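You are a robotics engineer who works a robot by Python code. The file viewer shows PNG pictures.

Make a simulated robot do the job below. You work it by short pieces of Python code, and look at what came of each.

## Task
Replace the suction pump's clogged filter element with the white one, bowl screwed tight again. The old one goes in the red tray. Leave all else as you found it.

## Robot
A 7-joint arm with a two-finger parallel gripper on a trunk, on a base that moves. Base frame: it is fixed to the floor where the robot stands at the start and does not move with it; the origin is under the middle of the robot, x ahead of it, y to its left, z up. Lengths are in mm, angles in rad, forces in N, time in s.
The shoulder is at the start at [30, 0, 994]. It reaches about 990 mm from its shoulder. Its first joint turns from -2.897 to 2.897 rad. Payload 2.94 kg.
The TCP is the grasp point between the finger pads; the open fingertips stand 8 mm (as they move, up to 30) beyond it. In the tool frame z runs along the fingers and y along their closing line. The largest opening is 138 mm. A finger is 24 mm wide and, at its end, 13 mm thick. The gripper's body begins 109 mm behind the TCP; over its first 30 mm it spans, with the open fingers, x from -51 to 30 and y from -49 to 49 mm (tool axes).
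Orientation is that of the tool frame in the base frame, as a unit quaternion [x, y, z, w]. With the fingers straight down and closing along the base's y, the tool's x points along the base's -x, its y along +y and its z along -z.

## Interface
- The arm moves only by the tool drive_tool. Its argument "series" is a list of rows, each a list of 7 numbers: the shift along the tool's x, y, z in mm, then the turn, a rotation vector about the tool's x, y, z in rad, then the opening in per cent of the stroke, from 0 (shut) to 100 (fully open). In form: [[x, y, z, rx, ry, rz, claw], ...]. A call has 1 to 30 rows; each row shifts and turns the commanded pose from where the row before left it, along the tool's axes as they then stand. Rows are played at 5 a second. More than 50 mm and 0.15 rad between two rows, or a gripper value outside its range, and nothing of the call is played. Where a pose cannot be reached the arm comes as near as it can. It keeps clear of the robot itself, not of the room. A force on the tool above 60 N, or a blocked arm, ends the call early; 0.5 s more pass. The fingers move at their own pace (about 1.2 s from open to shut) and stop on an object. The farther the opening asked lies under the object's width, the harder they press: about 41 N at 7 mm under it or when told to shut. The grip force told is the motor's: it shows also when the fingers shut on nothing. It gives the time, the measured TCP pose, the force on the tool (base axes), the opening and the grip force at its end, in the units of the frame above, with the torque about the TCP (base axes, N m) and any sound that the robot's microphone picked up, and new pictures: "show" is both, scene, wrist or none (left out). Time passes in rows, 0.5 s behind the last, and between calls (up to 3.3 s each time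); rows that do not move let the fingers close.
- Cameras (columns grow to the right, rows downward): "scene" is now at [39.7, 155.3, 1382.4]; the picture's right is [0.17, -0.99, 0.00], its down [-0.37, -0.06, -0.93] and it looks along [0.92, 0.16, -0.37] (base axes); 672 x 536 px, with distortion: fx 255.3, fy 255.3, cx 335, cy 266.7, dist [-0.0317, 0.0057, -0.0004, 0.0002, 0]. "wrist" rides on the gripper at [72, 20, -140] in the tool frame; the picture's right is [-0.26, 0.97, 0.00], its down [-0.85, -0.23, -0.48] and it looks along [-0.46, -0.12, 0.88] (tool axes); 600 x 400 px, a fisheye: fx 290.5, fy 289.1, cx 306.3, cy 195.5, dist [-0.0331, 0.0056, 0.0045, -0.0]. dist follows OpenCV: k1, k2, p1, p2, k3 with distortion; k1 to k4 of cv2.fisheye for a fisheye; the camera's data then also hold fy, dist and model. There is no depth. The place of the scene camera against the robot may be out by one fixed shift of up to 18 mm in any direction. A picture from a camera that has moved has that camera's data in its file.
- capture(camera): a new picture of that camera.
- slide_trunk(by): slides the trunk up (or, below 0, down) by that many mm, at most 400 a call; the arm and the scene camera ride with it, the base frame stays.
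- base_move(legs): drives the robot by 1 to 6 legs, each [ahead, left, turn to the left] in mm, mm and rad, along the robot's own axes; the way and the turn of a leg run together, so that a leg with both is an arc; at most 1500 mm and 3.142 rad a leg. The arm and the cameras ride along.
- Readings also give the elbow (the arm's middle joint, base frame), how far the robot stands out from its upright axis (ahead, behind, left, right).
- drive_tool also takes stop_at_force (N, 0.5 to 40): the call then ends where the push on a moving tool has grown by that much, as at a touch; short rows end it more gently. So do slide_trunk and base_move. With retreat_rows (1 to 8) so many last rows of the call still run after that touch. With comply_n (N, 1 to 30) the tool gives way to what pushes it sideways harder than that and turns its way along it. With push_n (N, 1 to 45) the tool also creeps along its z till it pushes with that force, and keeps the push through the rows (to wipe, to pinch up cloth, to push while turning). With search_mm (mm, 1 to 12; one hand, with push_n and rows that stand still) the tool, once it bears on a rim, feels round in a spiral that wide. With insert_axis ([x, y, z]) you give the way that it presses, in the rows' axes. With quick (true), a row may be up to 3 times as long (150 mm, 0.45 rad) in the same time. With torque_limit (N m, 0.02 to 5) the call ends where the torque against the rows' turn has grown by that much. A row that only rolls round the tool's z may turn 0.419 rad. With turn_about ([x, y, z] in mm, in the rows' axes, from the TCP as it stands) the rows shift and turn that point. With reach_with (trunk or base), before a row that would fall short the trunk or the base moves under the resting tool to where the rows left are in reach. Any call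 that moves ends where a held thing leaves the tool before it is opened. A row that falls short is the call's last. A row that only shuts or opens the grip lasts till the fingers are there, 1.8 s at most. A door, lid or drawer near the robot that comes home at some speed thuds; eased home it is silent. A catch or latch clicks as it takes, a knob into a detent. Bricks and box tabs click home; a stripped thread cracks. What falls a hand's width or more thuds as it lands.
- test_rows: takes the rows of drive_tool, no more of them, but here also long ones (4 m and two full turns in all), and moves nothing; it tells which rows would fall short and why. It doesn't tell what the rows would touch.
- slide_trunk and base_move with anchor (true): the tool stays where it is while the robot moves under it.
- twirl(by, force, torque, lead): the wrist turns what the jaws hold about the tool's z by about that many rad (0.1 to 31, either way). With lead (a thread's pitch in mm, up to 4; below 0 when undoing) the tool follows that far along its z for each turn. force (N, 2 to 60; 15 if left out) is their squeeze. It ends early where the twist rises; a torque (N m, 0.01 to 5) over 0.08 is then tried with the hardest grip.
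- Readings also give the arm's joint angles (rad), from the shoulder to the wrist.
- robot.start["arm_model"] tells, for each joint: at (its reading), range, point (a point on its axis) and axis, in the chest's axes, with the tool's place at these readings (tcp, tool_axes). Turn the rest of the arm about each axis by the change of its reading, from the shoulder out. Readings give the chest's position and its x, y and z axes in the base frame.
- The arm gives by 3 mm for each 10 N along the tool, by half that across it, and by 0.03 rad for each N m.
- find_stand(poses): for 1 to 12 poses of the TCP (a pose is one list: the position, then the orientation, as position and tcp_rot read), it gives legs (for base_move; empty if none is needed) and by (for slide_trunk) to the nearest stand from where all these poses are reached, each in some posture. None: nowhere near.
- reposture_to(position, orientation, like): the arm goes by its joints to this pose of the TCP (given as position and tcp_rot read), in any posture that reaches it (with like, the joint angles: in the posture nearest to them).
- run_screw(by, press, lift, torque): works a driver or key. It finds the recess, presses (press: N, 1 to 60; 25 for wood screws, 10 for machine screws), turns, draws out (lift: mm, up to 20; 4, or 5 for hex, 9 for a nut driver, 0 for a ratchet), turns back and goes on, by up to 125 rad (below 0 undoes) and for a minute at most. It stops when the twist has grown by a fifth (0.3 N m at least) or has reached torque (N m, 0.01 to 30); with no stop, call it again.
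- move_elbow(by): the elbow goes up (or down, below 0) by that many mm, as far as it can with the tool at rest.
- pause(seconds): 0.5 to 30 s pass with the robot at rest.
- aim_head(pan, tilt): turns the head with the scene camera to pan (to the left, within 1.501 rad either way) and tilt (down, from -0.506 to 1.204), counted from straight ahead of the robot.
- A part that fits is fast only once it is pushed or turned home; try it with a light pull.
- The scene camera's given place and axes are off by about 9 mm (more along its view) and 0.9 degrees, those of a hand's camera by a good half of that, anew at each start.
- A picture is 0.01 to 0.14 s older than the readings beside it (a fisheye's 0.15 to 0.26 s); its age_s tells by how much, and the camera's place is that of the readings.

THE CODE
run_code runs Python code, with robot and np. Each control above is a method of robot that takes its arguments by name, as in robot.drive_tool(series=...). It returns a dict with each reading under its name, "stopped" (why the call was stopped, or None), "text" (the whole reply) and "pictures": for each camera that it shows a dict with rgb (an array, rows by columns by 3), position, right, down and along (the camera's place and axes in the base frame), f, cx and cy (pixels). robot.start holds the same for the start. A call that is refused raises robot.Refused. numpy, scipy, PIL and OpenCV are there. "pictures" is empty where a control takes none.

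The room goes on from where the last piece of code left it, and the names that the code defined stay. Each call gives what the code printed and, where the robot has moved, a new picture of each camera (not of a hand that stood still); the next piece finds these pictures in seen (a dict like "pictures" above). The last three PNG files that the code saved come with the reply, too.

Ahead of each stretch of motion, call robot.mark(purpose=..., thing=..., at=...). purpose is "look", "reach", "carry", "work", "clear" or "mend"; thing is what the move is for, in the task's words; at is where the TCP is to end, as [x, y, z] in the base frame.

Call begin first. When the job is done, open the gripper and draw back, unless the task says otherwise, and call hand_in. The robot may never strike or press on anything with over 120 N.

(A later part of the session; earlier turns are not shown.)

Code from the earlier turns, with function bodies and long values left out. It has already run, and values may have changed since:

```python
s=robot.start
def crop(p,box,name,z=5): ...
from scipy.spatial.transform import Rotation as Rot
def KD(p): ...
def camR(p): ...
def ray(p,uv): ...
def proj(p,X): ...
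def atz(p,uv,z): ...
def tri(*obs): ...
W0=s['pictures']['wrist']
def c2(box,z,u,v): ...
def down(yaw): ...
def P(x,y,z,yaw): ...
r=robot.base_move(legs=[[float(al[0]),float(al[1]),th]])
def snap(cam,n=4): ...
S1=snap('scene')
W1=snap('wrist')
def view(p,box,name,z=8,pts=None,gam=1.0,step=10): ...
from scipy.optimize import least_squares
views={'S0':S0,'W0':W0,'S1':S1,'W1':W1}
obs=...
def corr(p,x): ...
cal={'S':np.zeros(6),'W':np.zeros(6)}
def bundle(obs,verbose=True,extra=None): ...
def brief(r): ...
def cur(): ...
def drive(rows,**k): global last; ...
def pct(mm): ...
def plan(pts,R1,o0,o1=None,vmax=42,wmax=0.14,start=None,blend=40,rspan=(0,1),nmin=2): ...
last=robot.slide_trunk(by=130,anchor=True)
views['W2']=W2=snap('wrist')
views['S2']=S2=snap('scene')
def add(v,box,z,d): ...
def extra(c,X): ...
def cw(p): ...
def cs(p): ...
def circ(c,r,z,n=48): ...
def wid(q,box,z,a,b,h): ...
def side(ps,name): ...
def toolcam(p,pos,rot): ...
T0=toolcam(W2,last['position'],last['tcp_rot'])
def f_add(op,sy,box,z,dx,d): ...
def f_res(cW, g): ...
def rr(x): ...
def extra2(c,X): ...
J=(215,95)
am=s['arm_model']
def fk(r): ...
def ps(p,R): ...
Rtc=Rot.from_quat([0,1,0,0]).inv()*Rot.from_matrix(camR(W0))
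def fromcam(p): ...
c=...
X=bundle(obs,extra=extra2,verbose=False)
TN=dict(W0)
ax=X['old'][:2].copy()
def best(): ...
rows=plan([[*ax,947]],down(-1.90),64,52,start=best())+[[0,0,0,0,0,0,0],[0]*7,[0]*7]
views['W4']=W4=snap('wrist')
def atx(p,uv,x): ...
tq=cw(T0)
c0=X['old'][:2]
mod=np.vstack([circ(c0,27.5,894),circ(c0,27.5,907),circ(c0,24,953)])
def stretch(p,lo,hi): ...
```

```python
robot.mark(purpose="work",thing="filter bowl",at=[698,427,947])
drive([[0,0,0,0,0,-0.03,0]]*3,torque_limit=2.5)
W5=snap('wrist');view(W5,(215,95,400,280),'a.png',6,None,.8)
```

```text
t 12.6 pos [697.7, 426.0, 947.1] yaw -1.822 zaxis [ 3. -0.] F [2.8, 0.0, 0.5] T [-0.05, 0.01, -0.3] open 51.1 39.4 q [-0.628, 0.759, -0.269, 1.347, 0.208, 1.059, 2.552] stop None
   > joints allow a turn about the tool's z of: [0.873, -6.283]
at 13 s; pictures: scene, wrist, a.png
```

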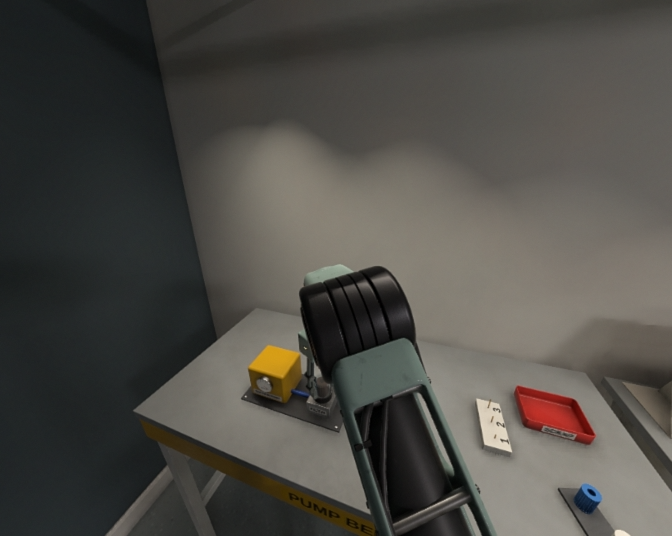

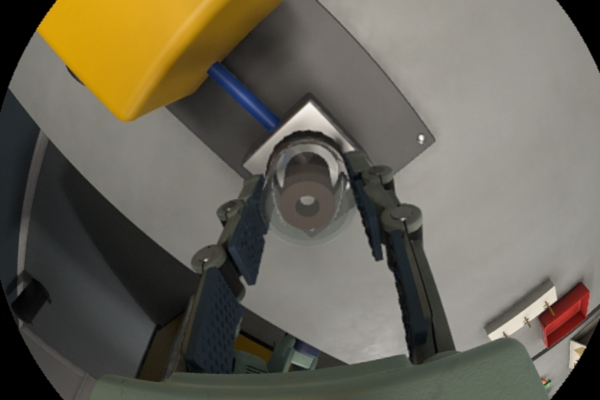

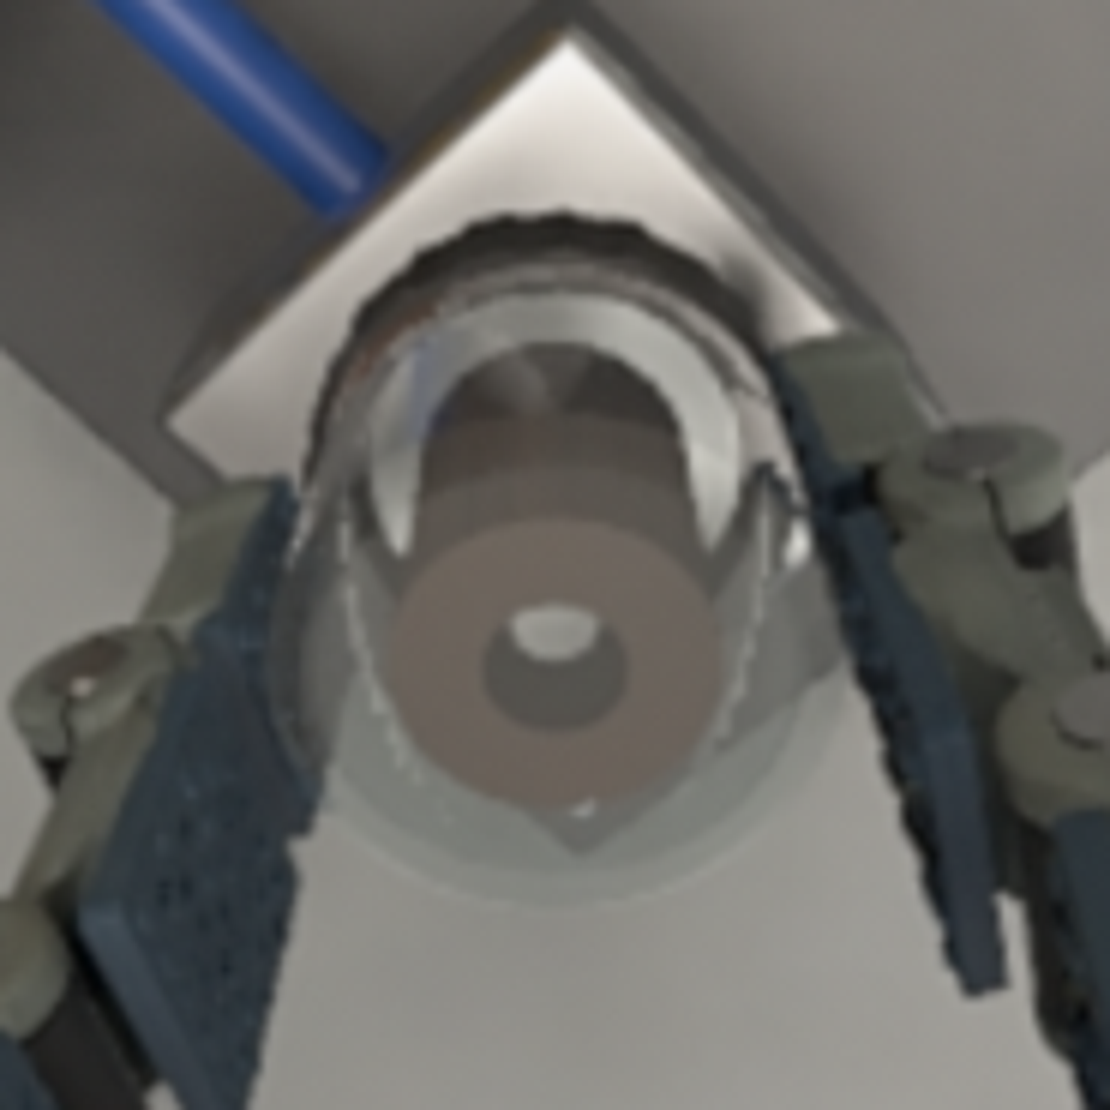

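```python
def roll(a,n,dz=0,claw=0,**k):
    try: return drive([[0,0,dz/n,0,0,a/n,claw]]*n,**k)
    except robot.Refused as e:
        print('refused',e); return drive([[0,0,0,0,0,a/n,claw]]*n+[[0,0,dz,0,0,0,claw]],**k)
roll(-2.7,8,-1.1,torque_limit=1.5);print(ps(*fk(last)))
views['W6']=W6=snap('wrist',3);view(W6,(215,95,400,280),'a.png',6,None,.8);print(ps(*fromcam(W6)))
if last['stopped'] is None and np.linalg.norm(last['ft_force'])<20:
    roll(-2.6,8,-1.1,torque_limit=1.5);print(ps(*fk(last)))
    views['W7']=W7=snap('wrist',3);view(W7,(215,95,400,280),'b.png',6,None,.8);print(ps(*fromcam(W7)))
```

```text
t 14.6 pos [696.8, 424.8, 948.3] yaw 0.896 zaxis [2. 5.] F [1.6, -4.5, 0.2] T [0.07, 0.05, -0.06] open 51.1 39.2 q [-0.267, 0.761, 0.312, 1.351, -0.244, 1.063, 0.122] stop None
   > joints allow a turn about the tool's z of: [3.491, -3.491]
[697.48 426.19 948.91] yaw 0.8965 tilt [1.9 3.8]
[696.74 425.79 949.41] yaw 0.8965 tilt [1.2 3.1]
t 16.9 pos [697.6, 427.1, 949.1] yaw -2.786 zaxis [ 8. -1.] F [3.7, -2.5, 0.5] T [0.09, -0.16, -0.04] open 51.1 39.3 q [0.024, 0.908, 0.848, 1.351, -0.702, 1.183, -2.206] stop None
   > joints allow a turn about the tool's z of: [6.109, -0.873]
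[697.88 428.09 949.6 ] yaw -2.7849 tilt [10.3  1.1]
[699.53 427.28 949.28] yaw -2.7866 tilt [7.  0.3]
at 17 s; pictures: scene, wrist, a.png, b.png
```

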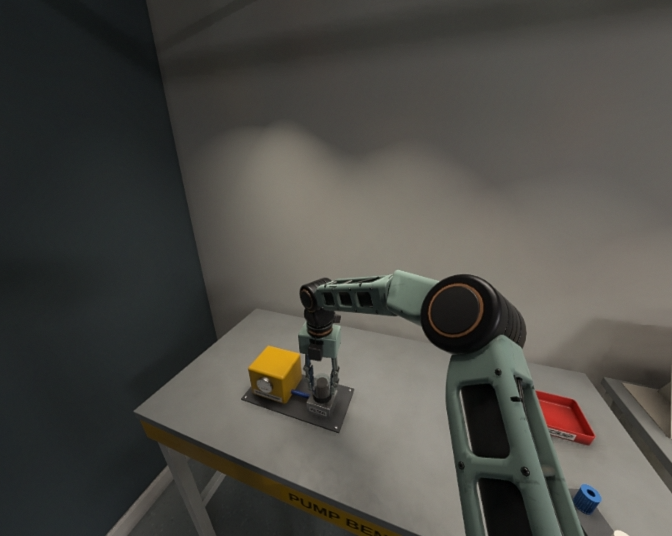

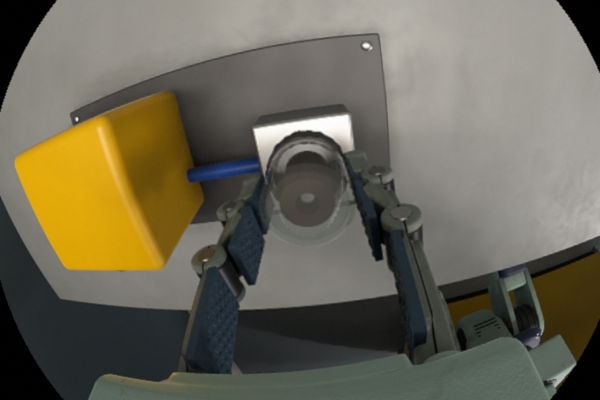

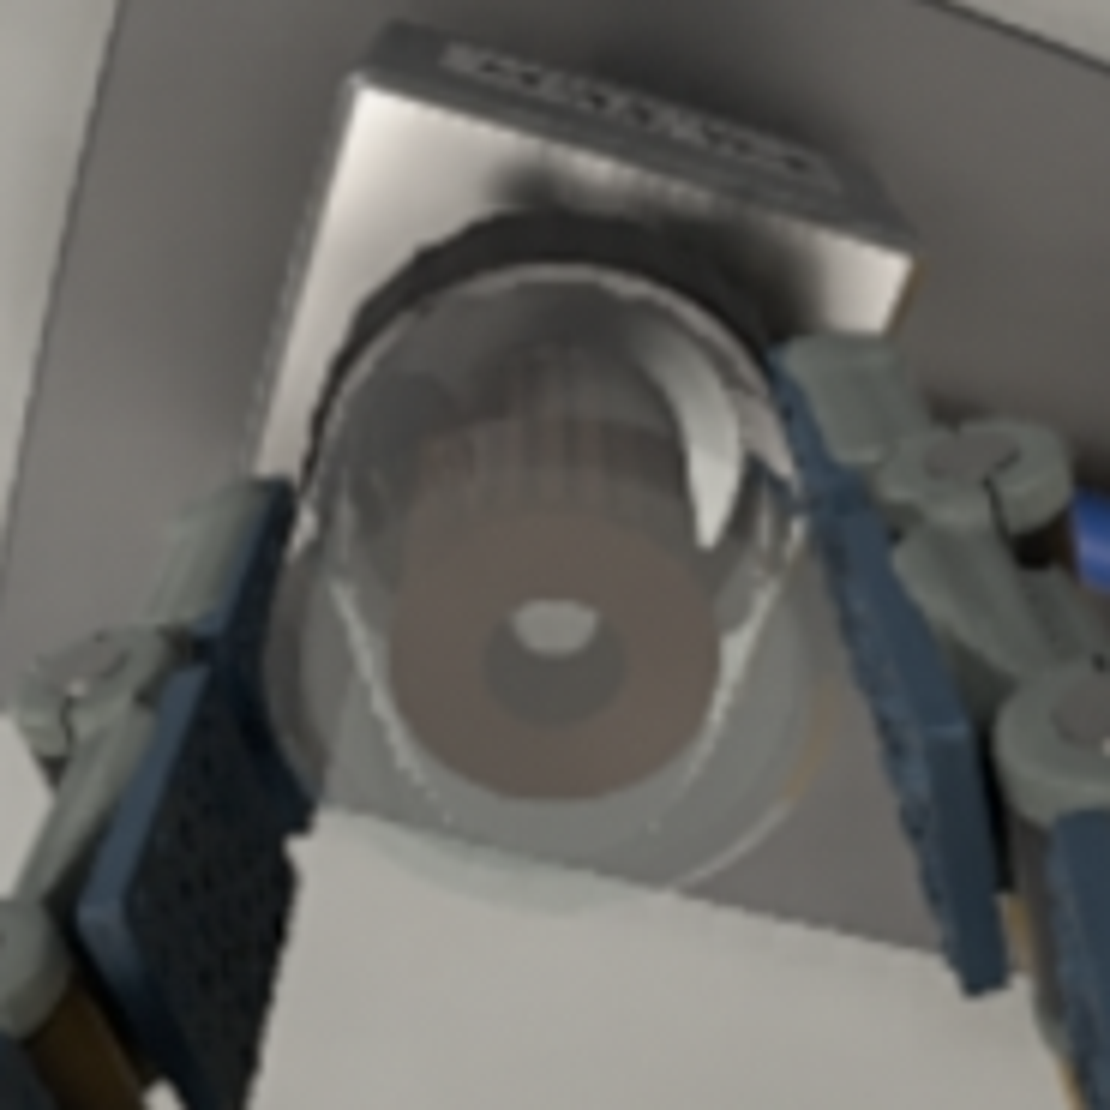

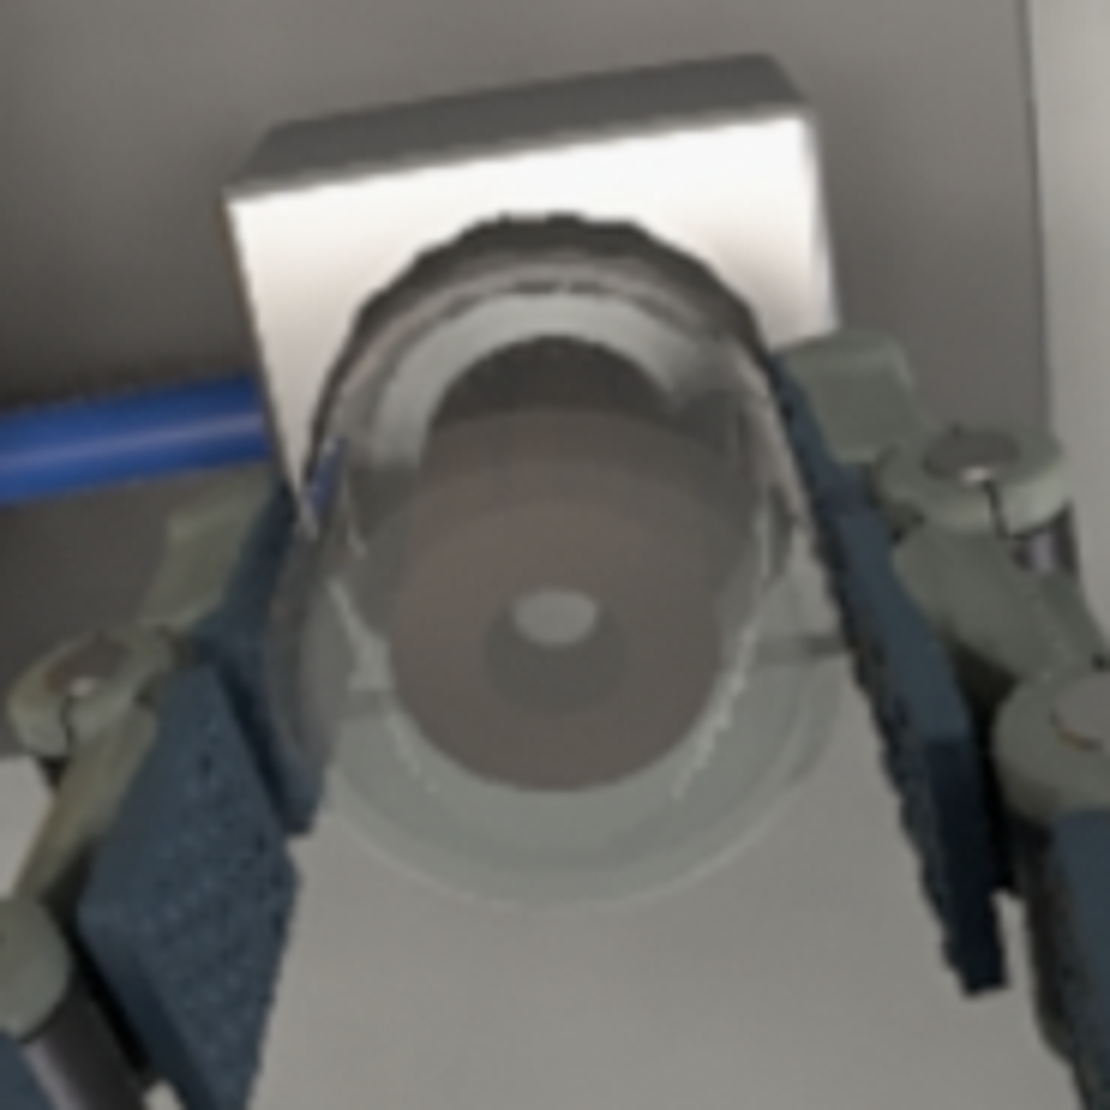

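```python
roll(-0.5,2,-1.8,torque_limit=1.0);print(ps(*fk(last)))
```

```text
t 17.8 pos [697.6, 427.3, 949.4] yaw -2.288 zaxis [1. 3.] F [1.8, -0.7, -2.7] T [0.03, 0.04, -0.05] open 51.1 39.1 q [0.075, 0.956, 0.956, 1.349, -0.791, 1.23, -2.658] stop None
   > joints allow a turn about the tool's z of: [6.283, -0.524]
[698.33 427.14 949.75] yaw -2.2895 tilt [4.4 0.3]
at 18 s; pictures: scene, wrist
```

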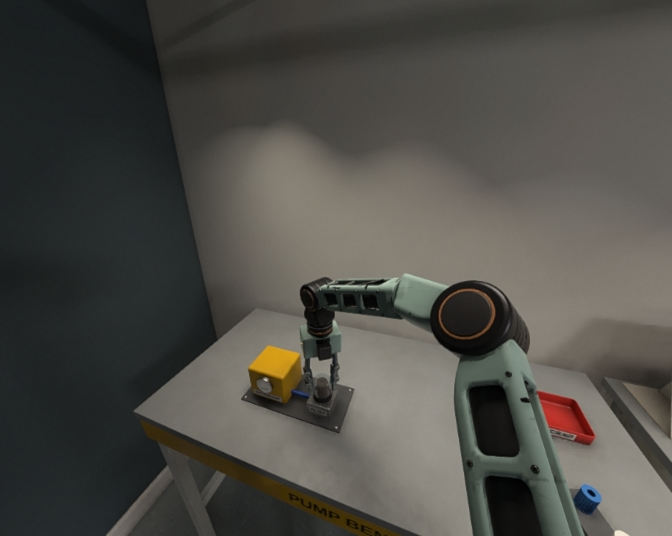

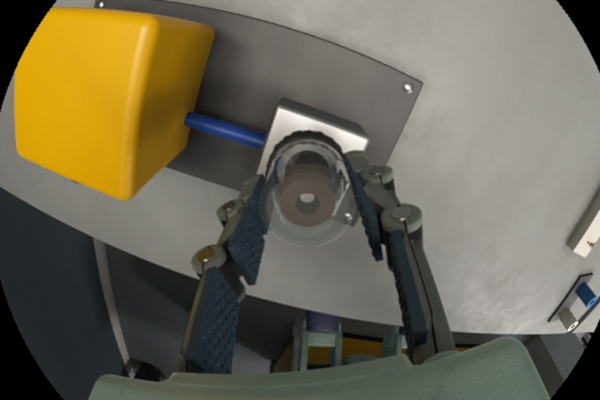

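```python
turned=5.89
o=pct(64)
drive([[0,0,0,0,0,0,o]]+[[0,0,1.2/14,0,0,0.4,o]]*14);print(ps(*fk(last)))
p,R=best();yaw=np.arctan2(-R.as_matrix()[1,0],-R.as_matrix()[0,0])
rows=plan([[697.8,426.6,949.8]],down(yaw),64,56,start=best(),nmin=1)+[[0]*7]
drive(rows);print(ps(*fk(last)))
roll(-3.6,10,-3.2,torque_limit=1.0);print(ps(*fk(last)));turned+=3.6
```

```text
t 21.9 pos [696.9, 427.1, 949.6] yaw -1.616 zaxis [ 6. -0.] F [-0.7, 0.8, 0.0] T [0.03, 0.01, -0.01] open 64.1 0.0 q [-0.613, 0.759, -0.243, 1.347, 0.188, 1.058, 2.361] stop None
   > joints allow a turn about the tool's z of: [1.047, -6.109]
[696.68 425.29 949.28] yaw -1.6165 tilt [ 2.3 -1.7]
t 22.9 pos [697.8, 426.8, 949.3] yaw -1.610 zaxis [ 3. -0.] F [0.7, 0.0, -0.3] T [0.03, -0.01, 0.05] open 51.2 40.4 q [-0.611, 0.759, -0.241, 1.342, 0.187, 1.059, 2.354] stop None
   > joints allow a turn about the tool's z of: [1.047, -6.109]
[697.95 426.73 950.64] yaw -1.6088 tilt [4.2 1.2]
t 25.6 pos [698.1, 426.3, 951.1] yaw 1.998 zaxis [-2. -6.] F [-0.5, -3.6, -1.7] T [0.01, -0.02, -0.04] open 51.2 39.6 q [-0.124, 0.819, 0.562, 1.337, -0.452, 1.121, -0.852] stop None
   > joints allow a turn about the tool's z of: [4.538, -2.443]
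[697.88 423.74 950.91] yaw 1.9962 tilt [-1.5 -9.1]
at 26 s; pictures: scene, wrist
```

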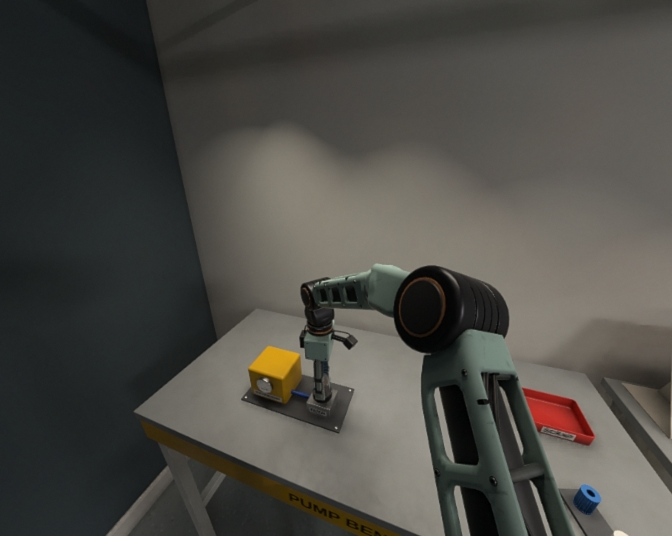

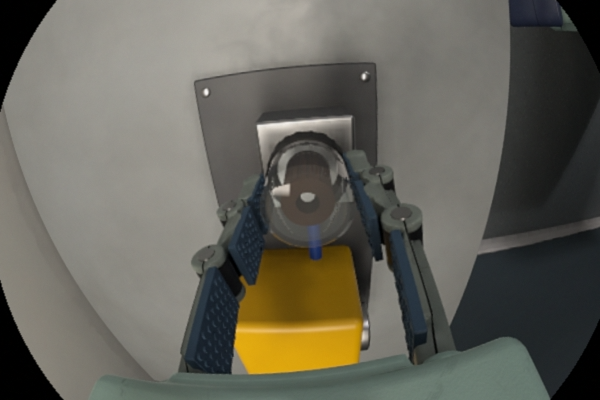

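```python
views['W8']=snap('wrist',3)
roll(-2.0,6,-2.0,torque_limit=1.0);print(ps(*fk(last)));turned+=2.0
views['W9']=W9=snap('wrist',3);view(W9,(215,95,400,280),'b.png',6,None,.8);print(ps(*fromcam(W9)))
```

```text
t 27.3 pos [697.3, 427.5, 952.6] yaw -2.295 zaxis [-0. -4.] F [-0.1, -2.8, -5.0] T [0.01, -0.03, -0.02] open 51.2 39.7 q [0.065, 0.953, 0.946, 1.333, -0.777, 1.241, -2.663] stop None
   > joints allow a turn about the tool's z of: [6.283, -0.349]
[698.54 426.94 952.54] yaw -2.2956 tilt [ 0.8 -3.8]
[698.95 427.82 952.97] yaw -2.2943 tilt [ 0.8 -5.4]
at 27 s; pictures: scene, wrist, b.png
```

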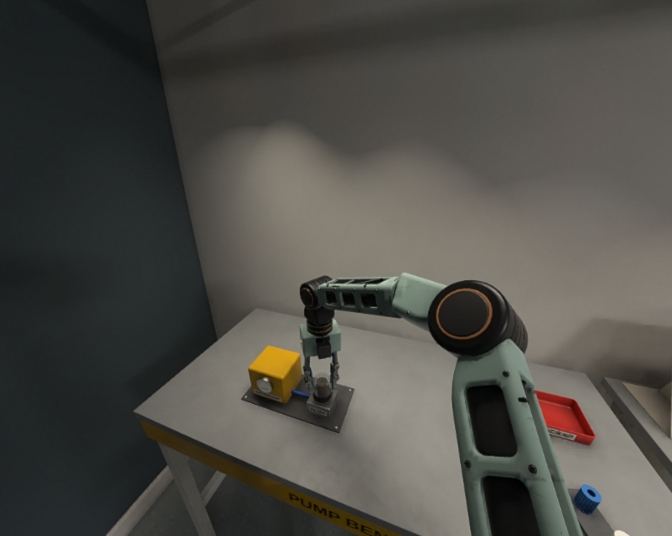

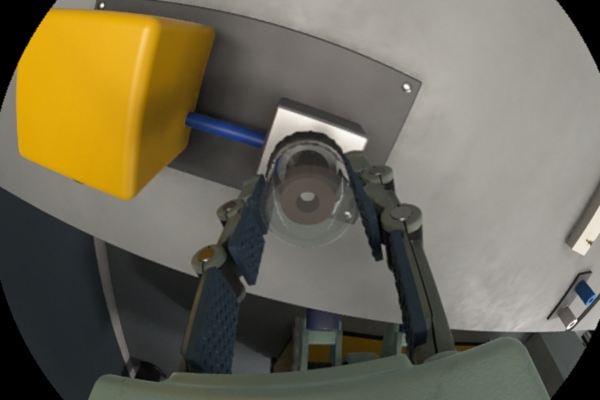

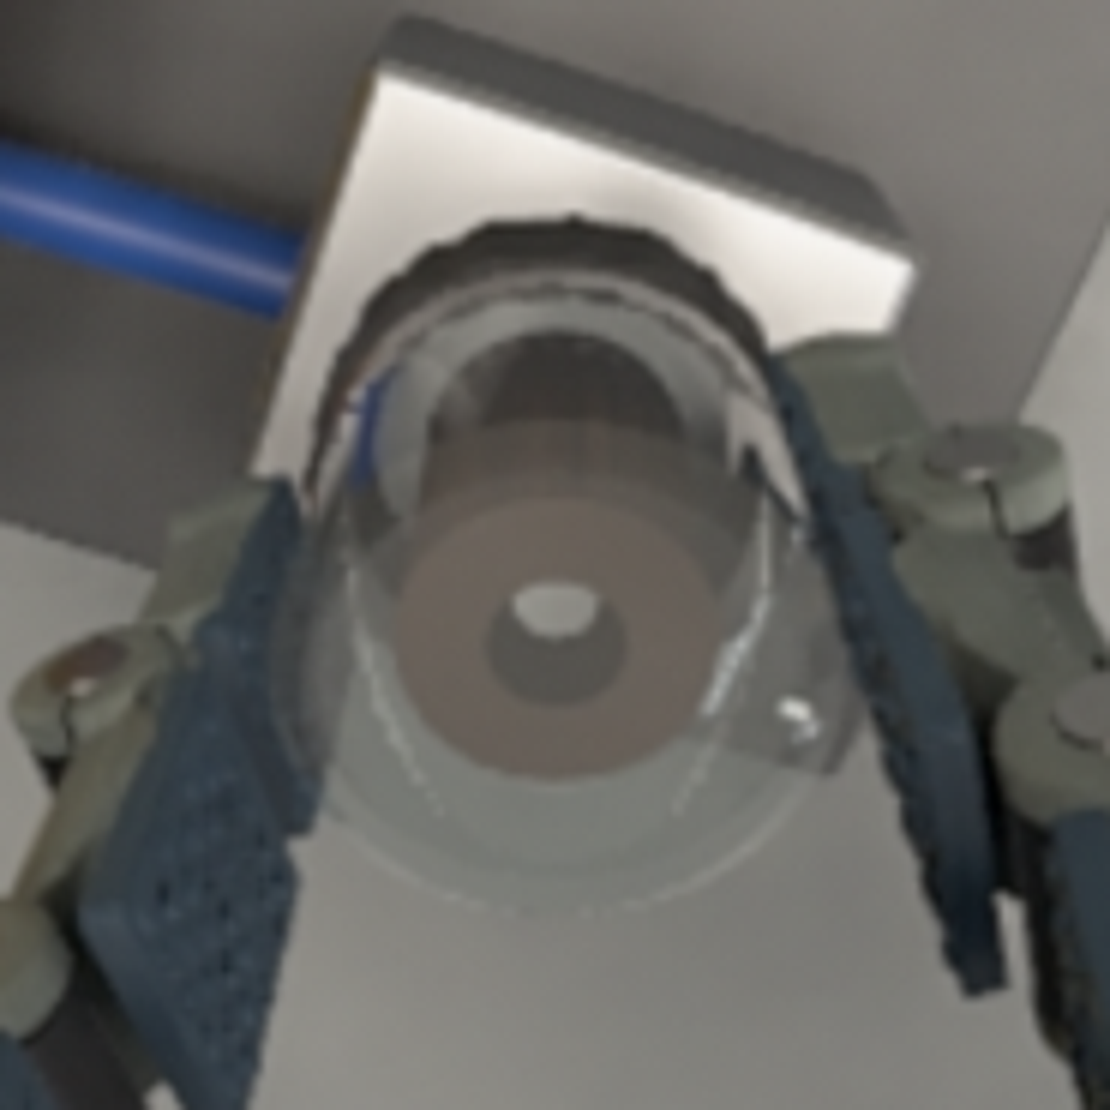

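```python
drive([[0,0,2.0,0,0,0,o]]+[[0,0,0.5/14,0,0,0.4,o]]*14+[[0]*7]) if False else None
drive([[0,0,0,0,0,0,o]]+[[0,0,2.5/14,0,0,0.4,o]]*14+[[0,0,0,0,0,0,o],[0]*7]);print(ps(*fk(last)))
roll(-2.4,7,-3.5,torque_limit=1.0);print(ps(*fk(last)));turned+=2.4
views['W10']=W10=snap('wrist',3);view(W10,(215,95,400,280),'b.png',6,None,.8);print(ps(*fromcam(W10)))
```

```text
t 32.9 pos [698.7, 427.9, 951.5] yaw -1.610 zaxis [-4.  1.] F [3.2, 1.8, 0.1] T [-0.02, 0.05, 0.03] open 50.7 40.1 q [-0.618, 0.761, -0.255, 1.335, 0.202, 1.072, 2.346] stop None
   > mean force: [1.05, 0.78, 0.05]
   > joints allow a turn about the tool's z of: [1.047, -6.109]
[697.3  428.14 951.57] yaw -1.6100 tilt [-2.7  0.3]
t 34.8 pos [697.2, 426.9, 955.1] yaw 0.790 zaxis [ 3. -3.] F [0.0, -1.4, 0.6] T [-0.06, 0.01, 0.02] open 50.7 40.1 q [-0.288, 0.757, 0.284, 1.337, -0.227, 1.08, 0.218] stop None
   > joints allow a turn about the tool's z of: [3.491, -3.665]
[697.65 426.25 955.38] yaw 0.7901 tilt [ 4.2 -4.6]
[697.87 425.48 956.74] yaw 0.7908 tilt [ 5.1 -5.3]
at 35 s; pictures: scene, wrist, b.png
```

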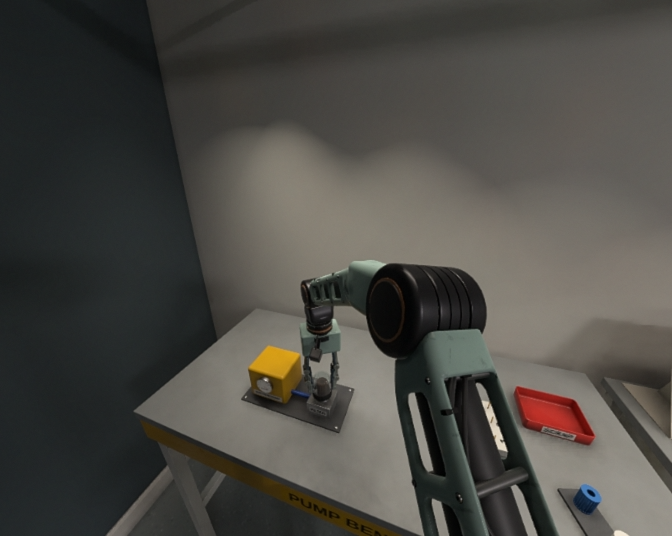

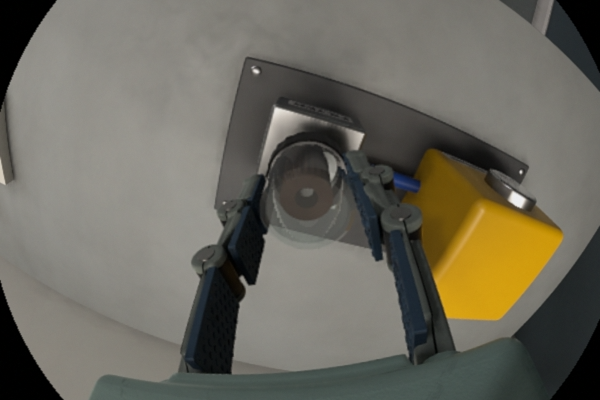

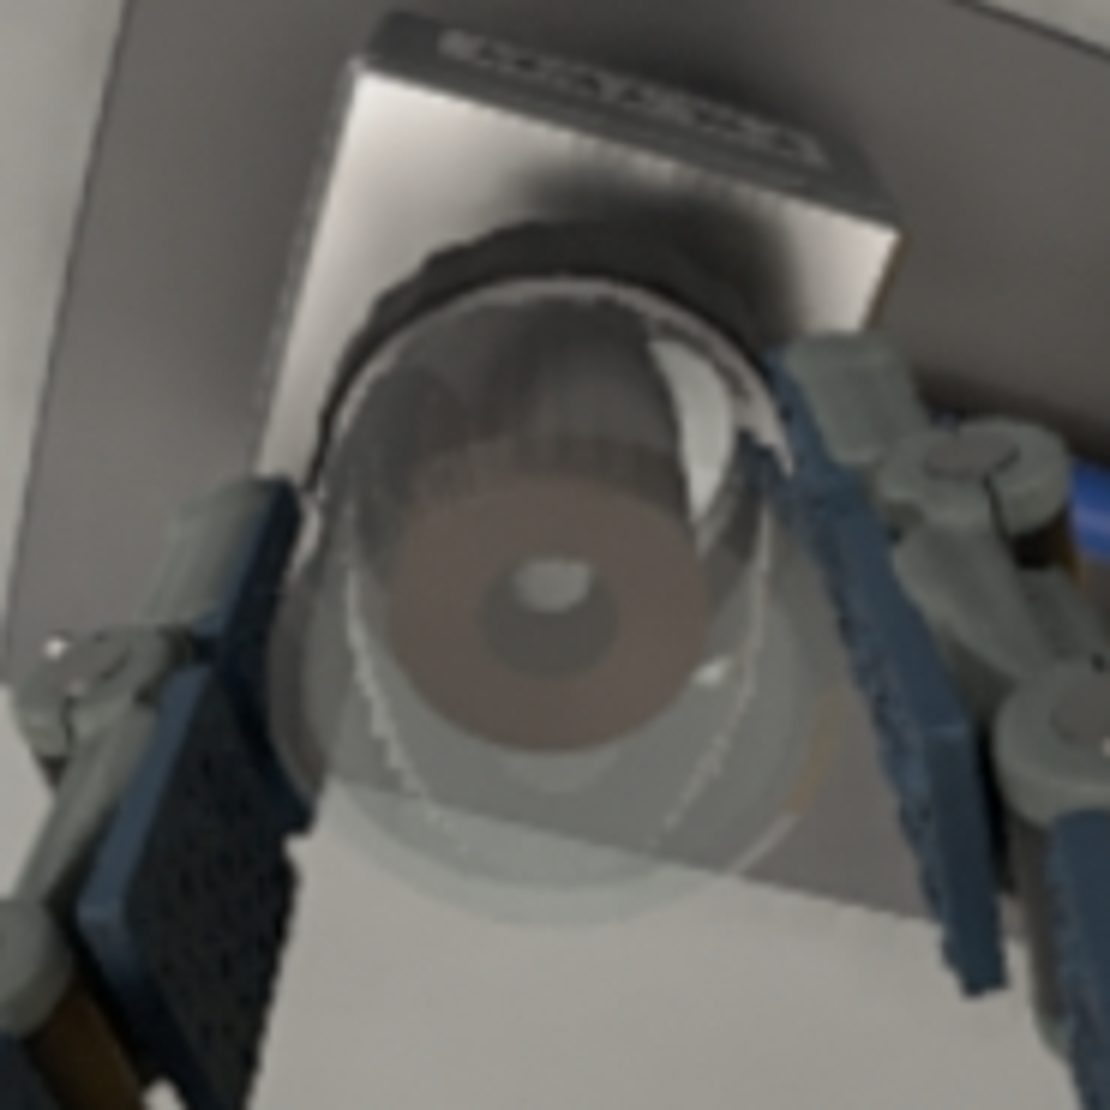

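```python
bowl_xy=np.array([715.,265.])
robot.mark(purpose="carry",thing="filter bowl",at=[715,265,899])
ax=np.array([697.9,426.8])
drive(plan([[*ax,968]],down(0.79),0,start=best(),vmax=6),stop_at_force=8)
if last['stopped'] is None:
    drive(plan([[*ax,1035],[*bowl_xy,1035],[*bowl_xy,915]],down(0.65),0,start=best(),vmax=30,blend=25,rspan=(.25,.8)))
    views['W11']=W11=snap('wrist',3);view(W11,(0,0,600,400),'b.png',2,None,.8);print(ps(*fromcam(W11)));print(ps(*fk(last)))
    views['S11']=S11=snap('scene');view(S11,(290,330,440,460),'a.png',7,None,.8)
```

```text
t 36.1 pos [697.2, 428.1, 967.2] yaw 0.789 zaxis [1. 3.] F [1.0, -0.4, -0.2] T [-0.03, 0.02, 0.0] open 50.7 39.4 q [-0.281, 0.742, 0.29, 1.326, -0.215, 1.101, 0.209] stop None
   > joints allow a turn about the tool's z of: [3.491, -3.665]
t 39.2 pos [714.9, 264.8, 914.9] yaw 0.652 zaxis [-8. -1.] F [-0.2, -0.5, -0.6] T [-0.02, -0.02, -0.01] open 50.7 40.5 q [-0.049, 0.579, 0.215, 1.784, -0.159, 0.801, 0.093] stop None
   > joints allow a turn about the tool's z of: [3.84, -3.84]
[717.51 263.57 915.22] yaw 0.6520 tilt [-4.  -0.2]
[715.47 264.45 914.54] yaw 0.6510 tilt [-6.2 -0.8]
at 39 s; pictures: scene, wrist, b.png, a.png
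```

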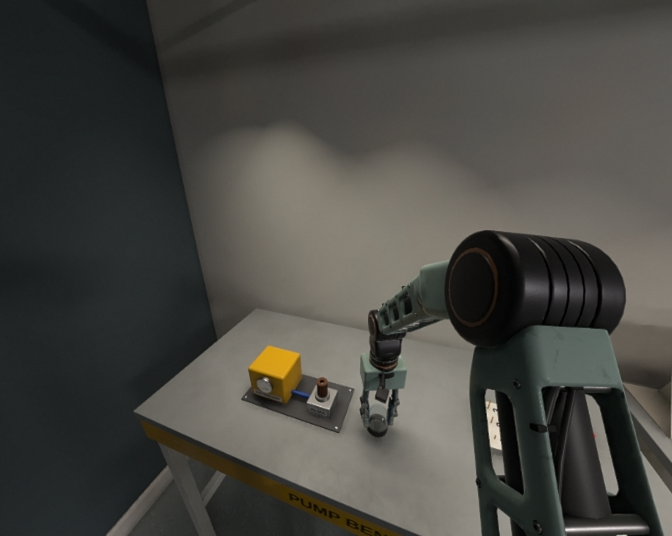

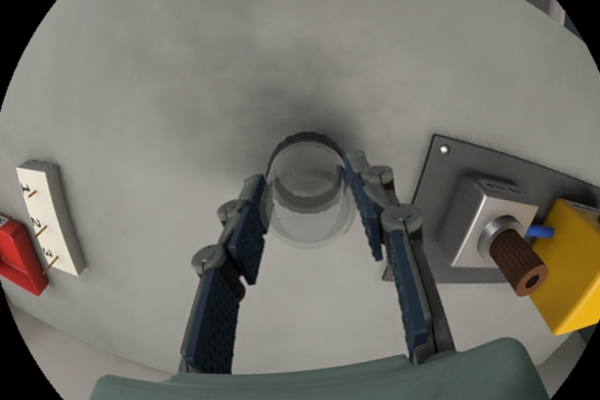

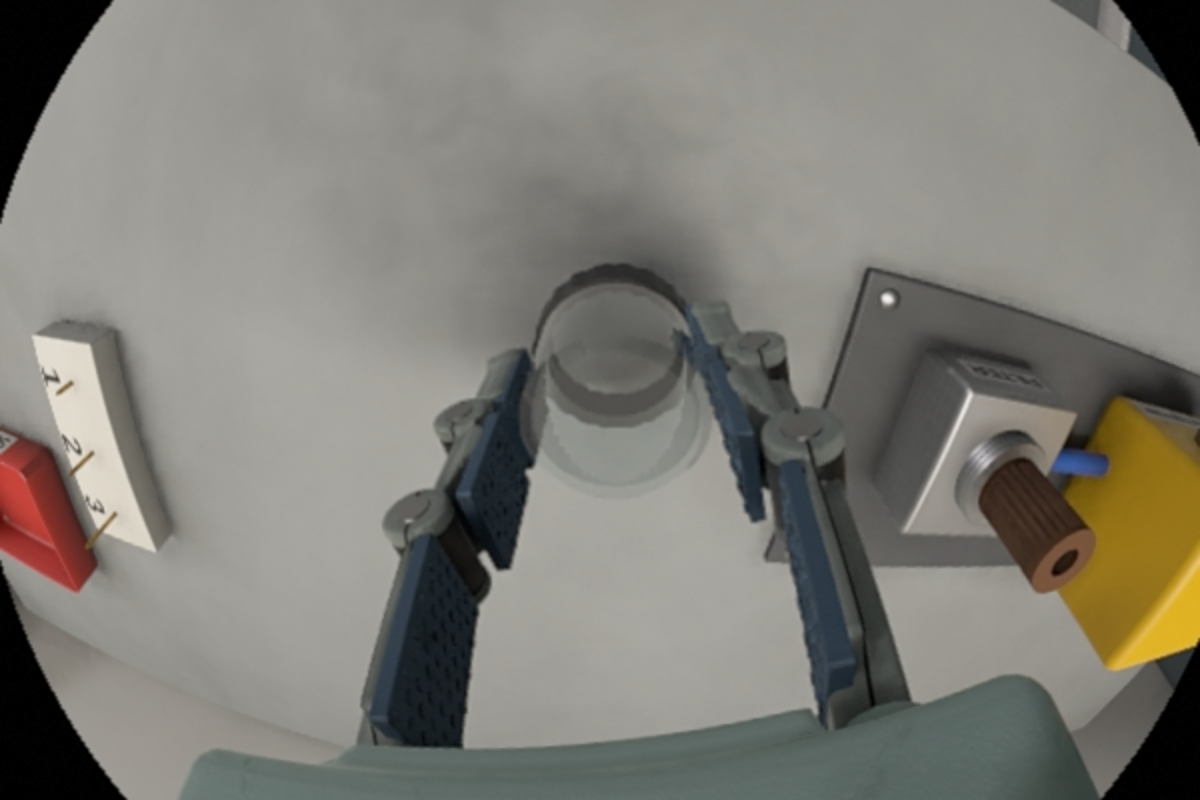

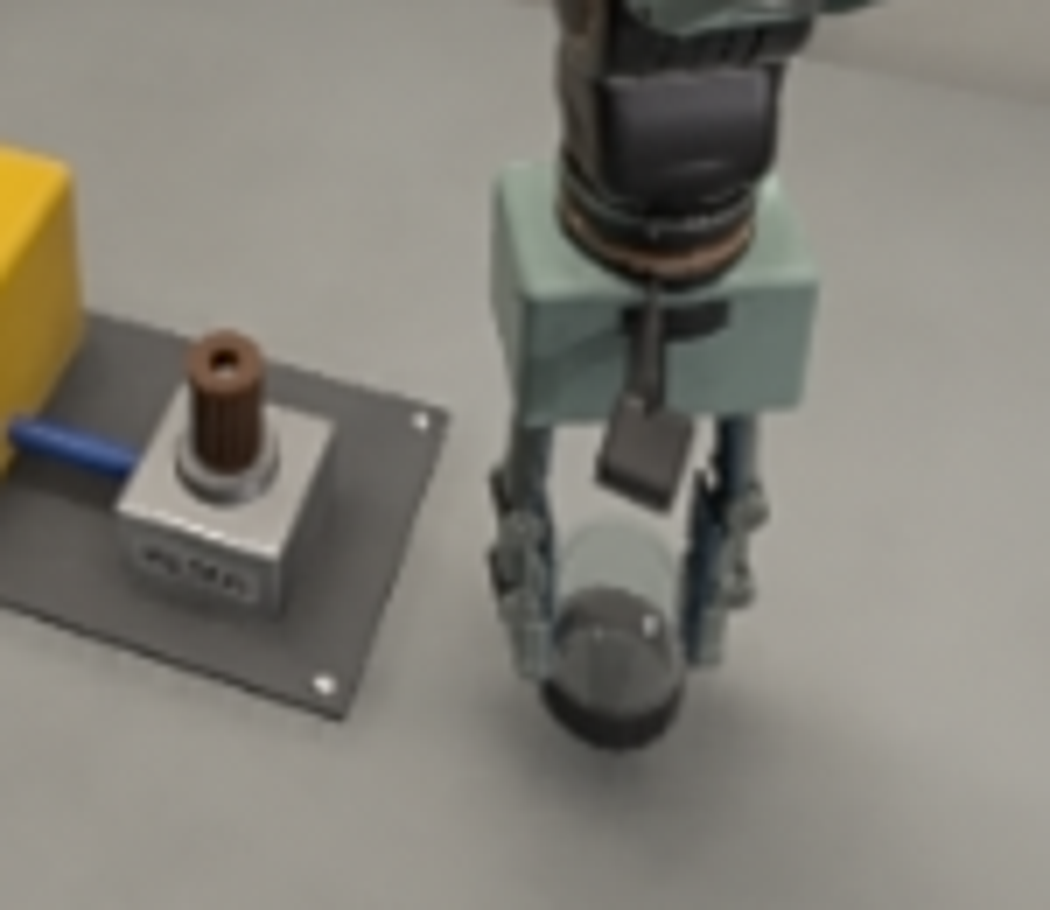

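```python
def est(g=.6):
    p,R=best();M=R.as_matrix();R0=down(np.arctan2(-M[1,0],-M[0,0]));return p,R0*Rot.from_rotvec((R0.inv()*R).as_rotvec()*g)
drive(plan([[*bowl_xy,888]],down(0.65),0,start=est(),vmax=3,rspan=(0,.4)),stop_at_force=3);print(ps(*fk(last)))
views['W12']=W12=snap('wrist',4);print(ps(*fromcam(W12)))
K_=(425,160);view(W12,(425,160,585,330),'b.png',6,None,.8)
```

```text
t 41.3 pos [714.8, 264.6, 900.2] yaw 0.654 zaxis [3. 3.] F [-1.0, 0.5, 1.0] T [-0.02, -0.02, -0.01] open 50.7 40.4 q [-0.035, 0.597, 0.232, 1.801, -0.185, 0.761, 0.112] stop stopped in row 8: the force on the tool changed by as much as was asked; the commanded pose now lies on the row's line, as far along as the tool got
   > joints allow a turn about the tool's z of: [3.84, -3.84]
   > stopped in row 8: the force on the tool changed by as much as was asked; the commanded pose now lies on the row's line, as far along as the tool got
[715.25 263.97 901.39] yaw 0.6526 tilt [1.6 4.1]
[714.86 263.52 900.4 ] yaw 0.6521 tilt [1.4 3.7]
at 41 s; pictures: scene, wrist, b.png
```

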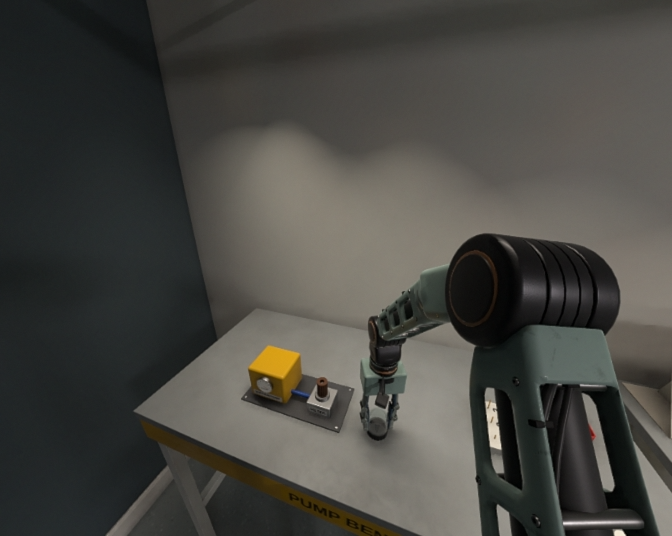

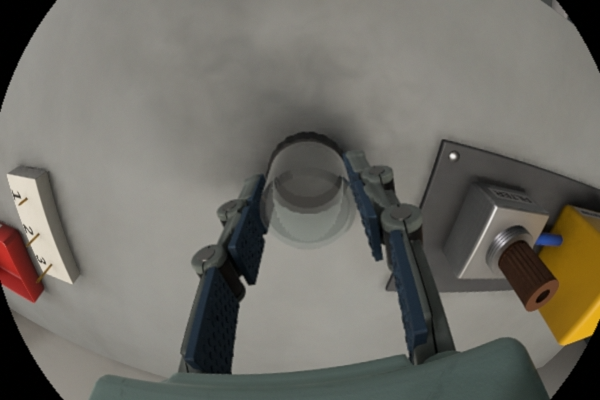

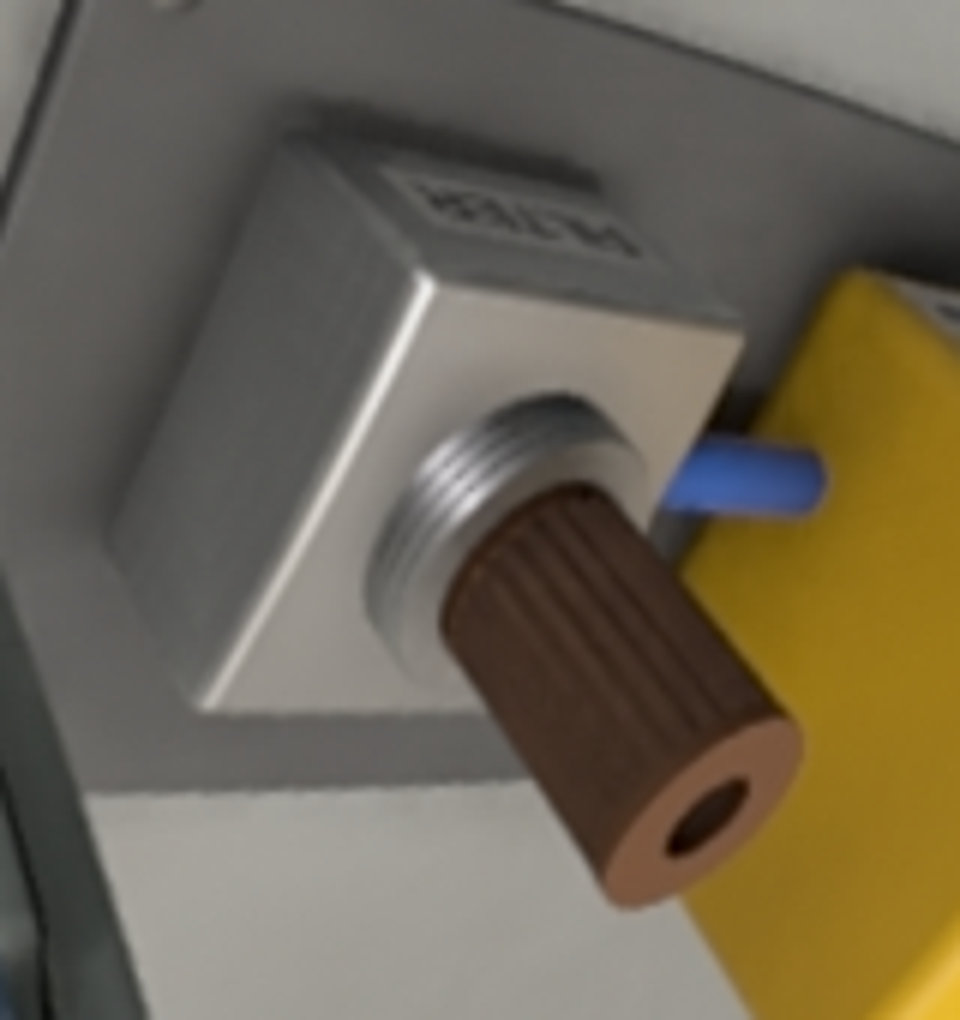

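```python
bowl_pose=(np.array([715.0,264.1,900.7]),0.653)
add('W6',J,6,{'old':(556,663),'b1':(355,77),'b2':(918,257)})
add('W7',J,6,{'old':(555,651),'b3':(226,200),'b4':(812,108)})
add('W9',J,6,{'old':(556,642),'b3':(378,66),'b4':(918,262)})
add('W10',J,6,{'old':(550,618),'b1':(358,64),'b2':(903,232)})
add('W12',K_,6,{'old':(707,817),'b1':(423,275),'b2':(744,330),'b4':(200,712)})
obs['pc1']['W12']=(442.5,139.5)
def bundle(obs,verbose=True,extra=None):
    names=list(obs);X0=[tri(*[(views[v],uv) for v,uv in obs[n].items()])[0] for n in names]
    vs=sorted({v for n in names for v in obs[n]})
    def res(x):
        c={'S':x[:6],'W':x[6:12]};X=x[12:12+3*len(names)].reshape(-1,3);pv=x[12+3*len(names):].reshape(-1,6)
        out=[c['S'][:3]/10,c['S'][3:]/0.01]
        for v,e in zip(vs,pv):
            k=2.5 if v[1:]=='0' else 1
            out+=[e[:3]/(0.8*k),e[3:]/0.0015]
            q=corr(views[v],c[v[0]]+e);ii=[i for i,n in enumerate(names) if v in obs[n]]
            out.append(((proj(q,X[ii])-np.array([obs[names[i]][v] for i in ii]))/0.5).ravel())
        if extra: out.append(extra(c,dict(zip(names,X))))
        return np.concatenate(out)
    x0=np.concatenate([cal['S'],cal['W'],np.ravel(X0),np.zeros(6*len(vs))])
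    so=least_squares(res,x0,x_scale='jac',loss='soft_l1',f_scale=2);x=so.x;sd=np.sqrt(np.diag(np.linalg.inv(so.jac.T@so.jac)))
    cal['S'],cal['W']=x[:6],x[6:12];X=dict(zip(names,x[12:12+3*len(names)].reshape(-1,3)))
    cal['v']={v:corr(views[v],cal[v[0]]+e) for v,e in zip(vs,x[12+3*len(names):].reshape(-1,6))}
    if verbose:
        print('cost',so.cost,len(so.fun)-len(x));print('S',x[:3],np.degrees(x[3:6]),'W',x[6:9],np.degrees(x[9:12]),'sdW',sd[6:9],np.degrees(sd[9:12]))
        for i,n in enumerate(names): print(n,X[n],sd[12+3*i:15+3*i])
    return X
X=bundle(obs,extra=extra2)
c0=X['old'][:2];zt=X['old'][2];zb=X['b1'][2]
mod=np.vstack([circ(c0,20.5,zb),circ(c0,20.5,zb+11),circ(c0,15,zb+11),circ(c0,15,zt)])
view(W12,(465,205,575,320),'b.png',9,proj(cal['v']['W12'],mod),.8)
L_=(465,375);view(S2,(465,375,640,536),'a.png',6,None,.8)
view(S1,(475,340,672,536),'c.png',5,None,.8)
```

```text
cost 66.1841788113135 140
S [22.01 10.43  9.17] [-0.27 -0.2   0.13] W [-0.1  -4.66  3.7 ] [ 0.09 -0.25 -0.09] sdW [0.39 0.62 0.89] [0.13 0.09 0.05]
old [698.46 426.53 947.9 ] [0.36 0.38 1.05]
screw1 [663.76 358.07 852.46] [0.95 1.04 1.9 ]
screw2 [596.65 638.6  853.33] [1.14 2.39 2.31]
pc1 [656.83 344.32 851.81] [0.48 0.54 1.29]
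b1 [674.25 385.25 892.  ] [0.42 0.45 1.13]
b2 [658.27 450.65 891.9 ] [0.43 0.47 1.13]
y1 [642.6  518.84 955.46] [0.94 1.62 1.77]
blue [ 787.24 -163.19  899.87] [1.88 2.01 2.19]
white [ 725.89 -196.9   899.87] [1.62 2.32 2.19]
r1 [ 688.15 -189.07  850.16] [1.57 2.19 2.49]
r2 [ 714.15 -235.54  851.22] [1.78 2.51 2.62]
r3 [ 798.96 -124.71  853.7 ] [2.11 1.95 2.66]
p1 [821.28 -35.29 868.52] [2.13 1.48 2.58]
p2 [806.78  22.21 868.38] [1.97 1.21 2.58]
t1 [ 962.89 -207.63  879.38] [3.88 2.96 3.21]
b3 [723.2  466.64 891.99] [0.41 0.48 1.14]
b4 [739.   401.55 891.97] [0.42 0.43 1.14]
pc2 [801.5  379.14 851.83] [0.68 0.61 1.31]
at 41 s; pictures: b.png, a.png, c.png
```

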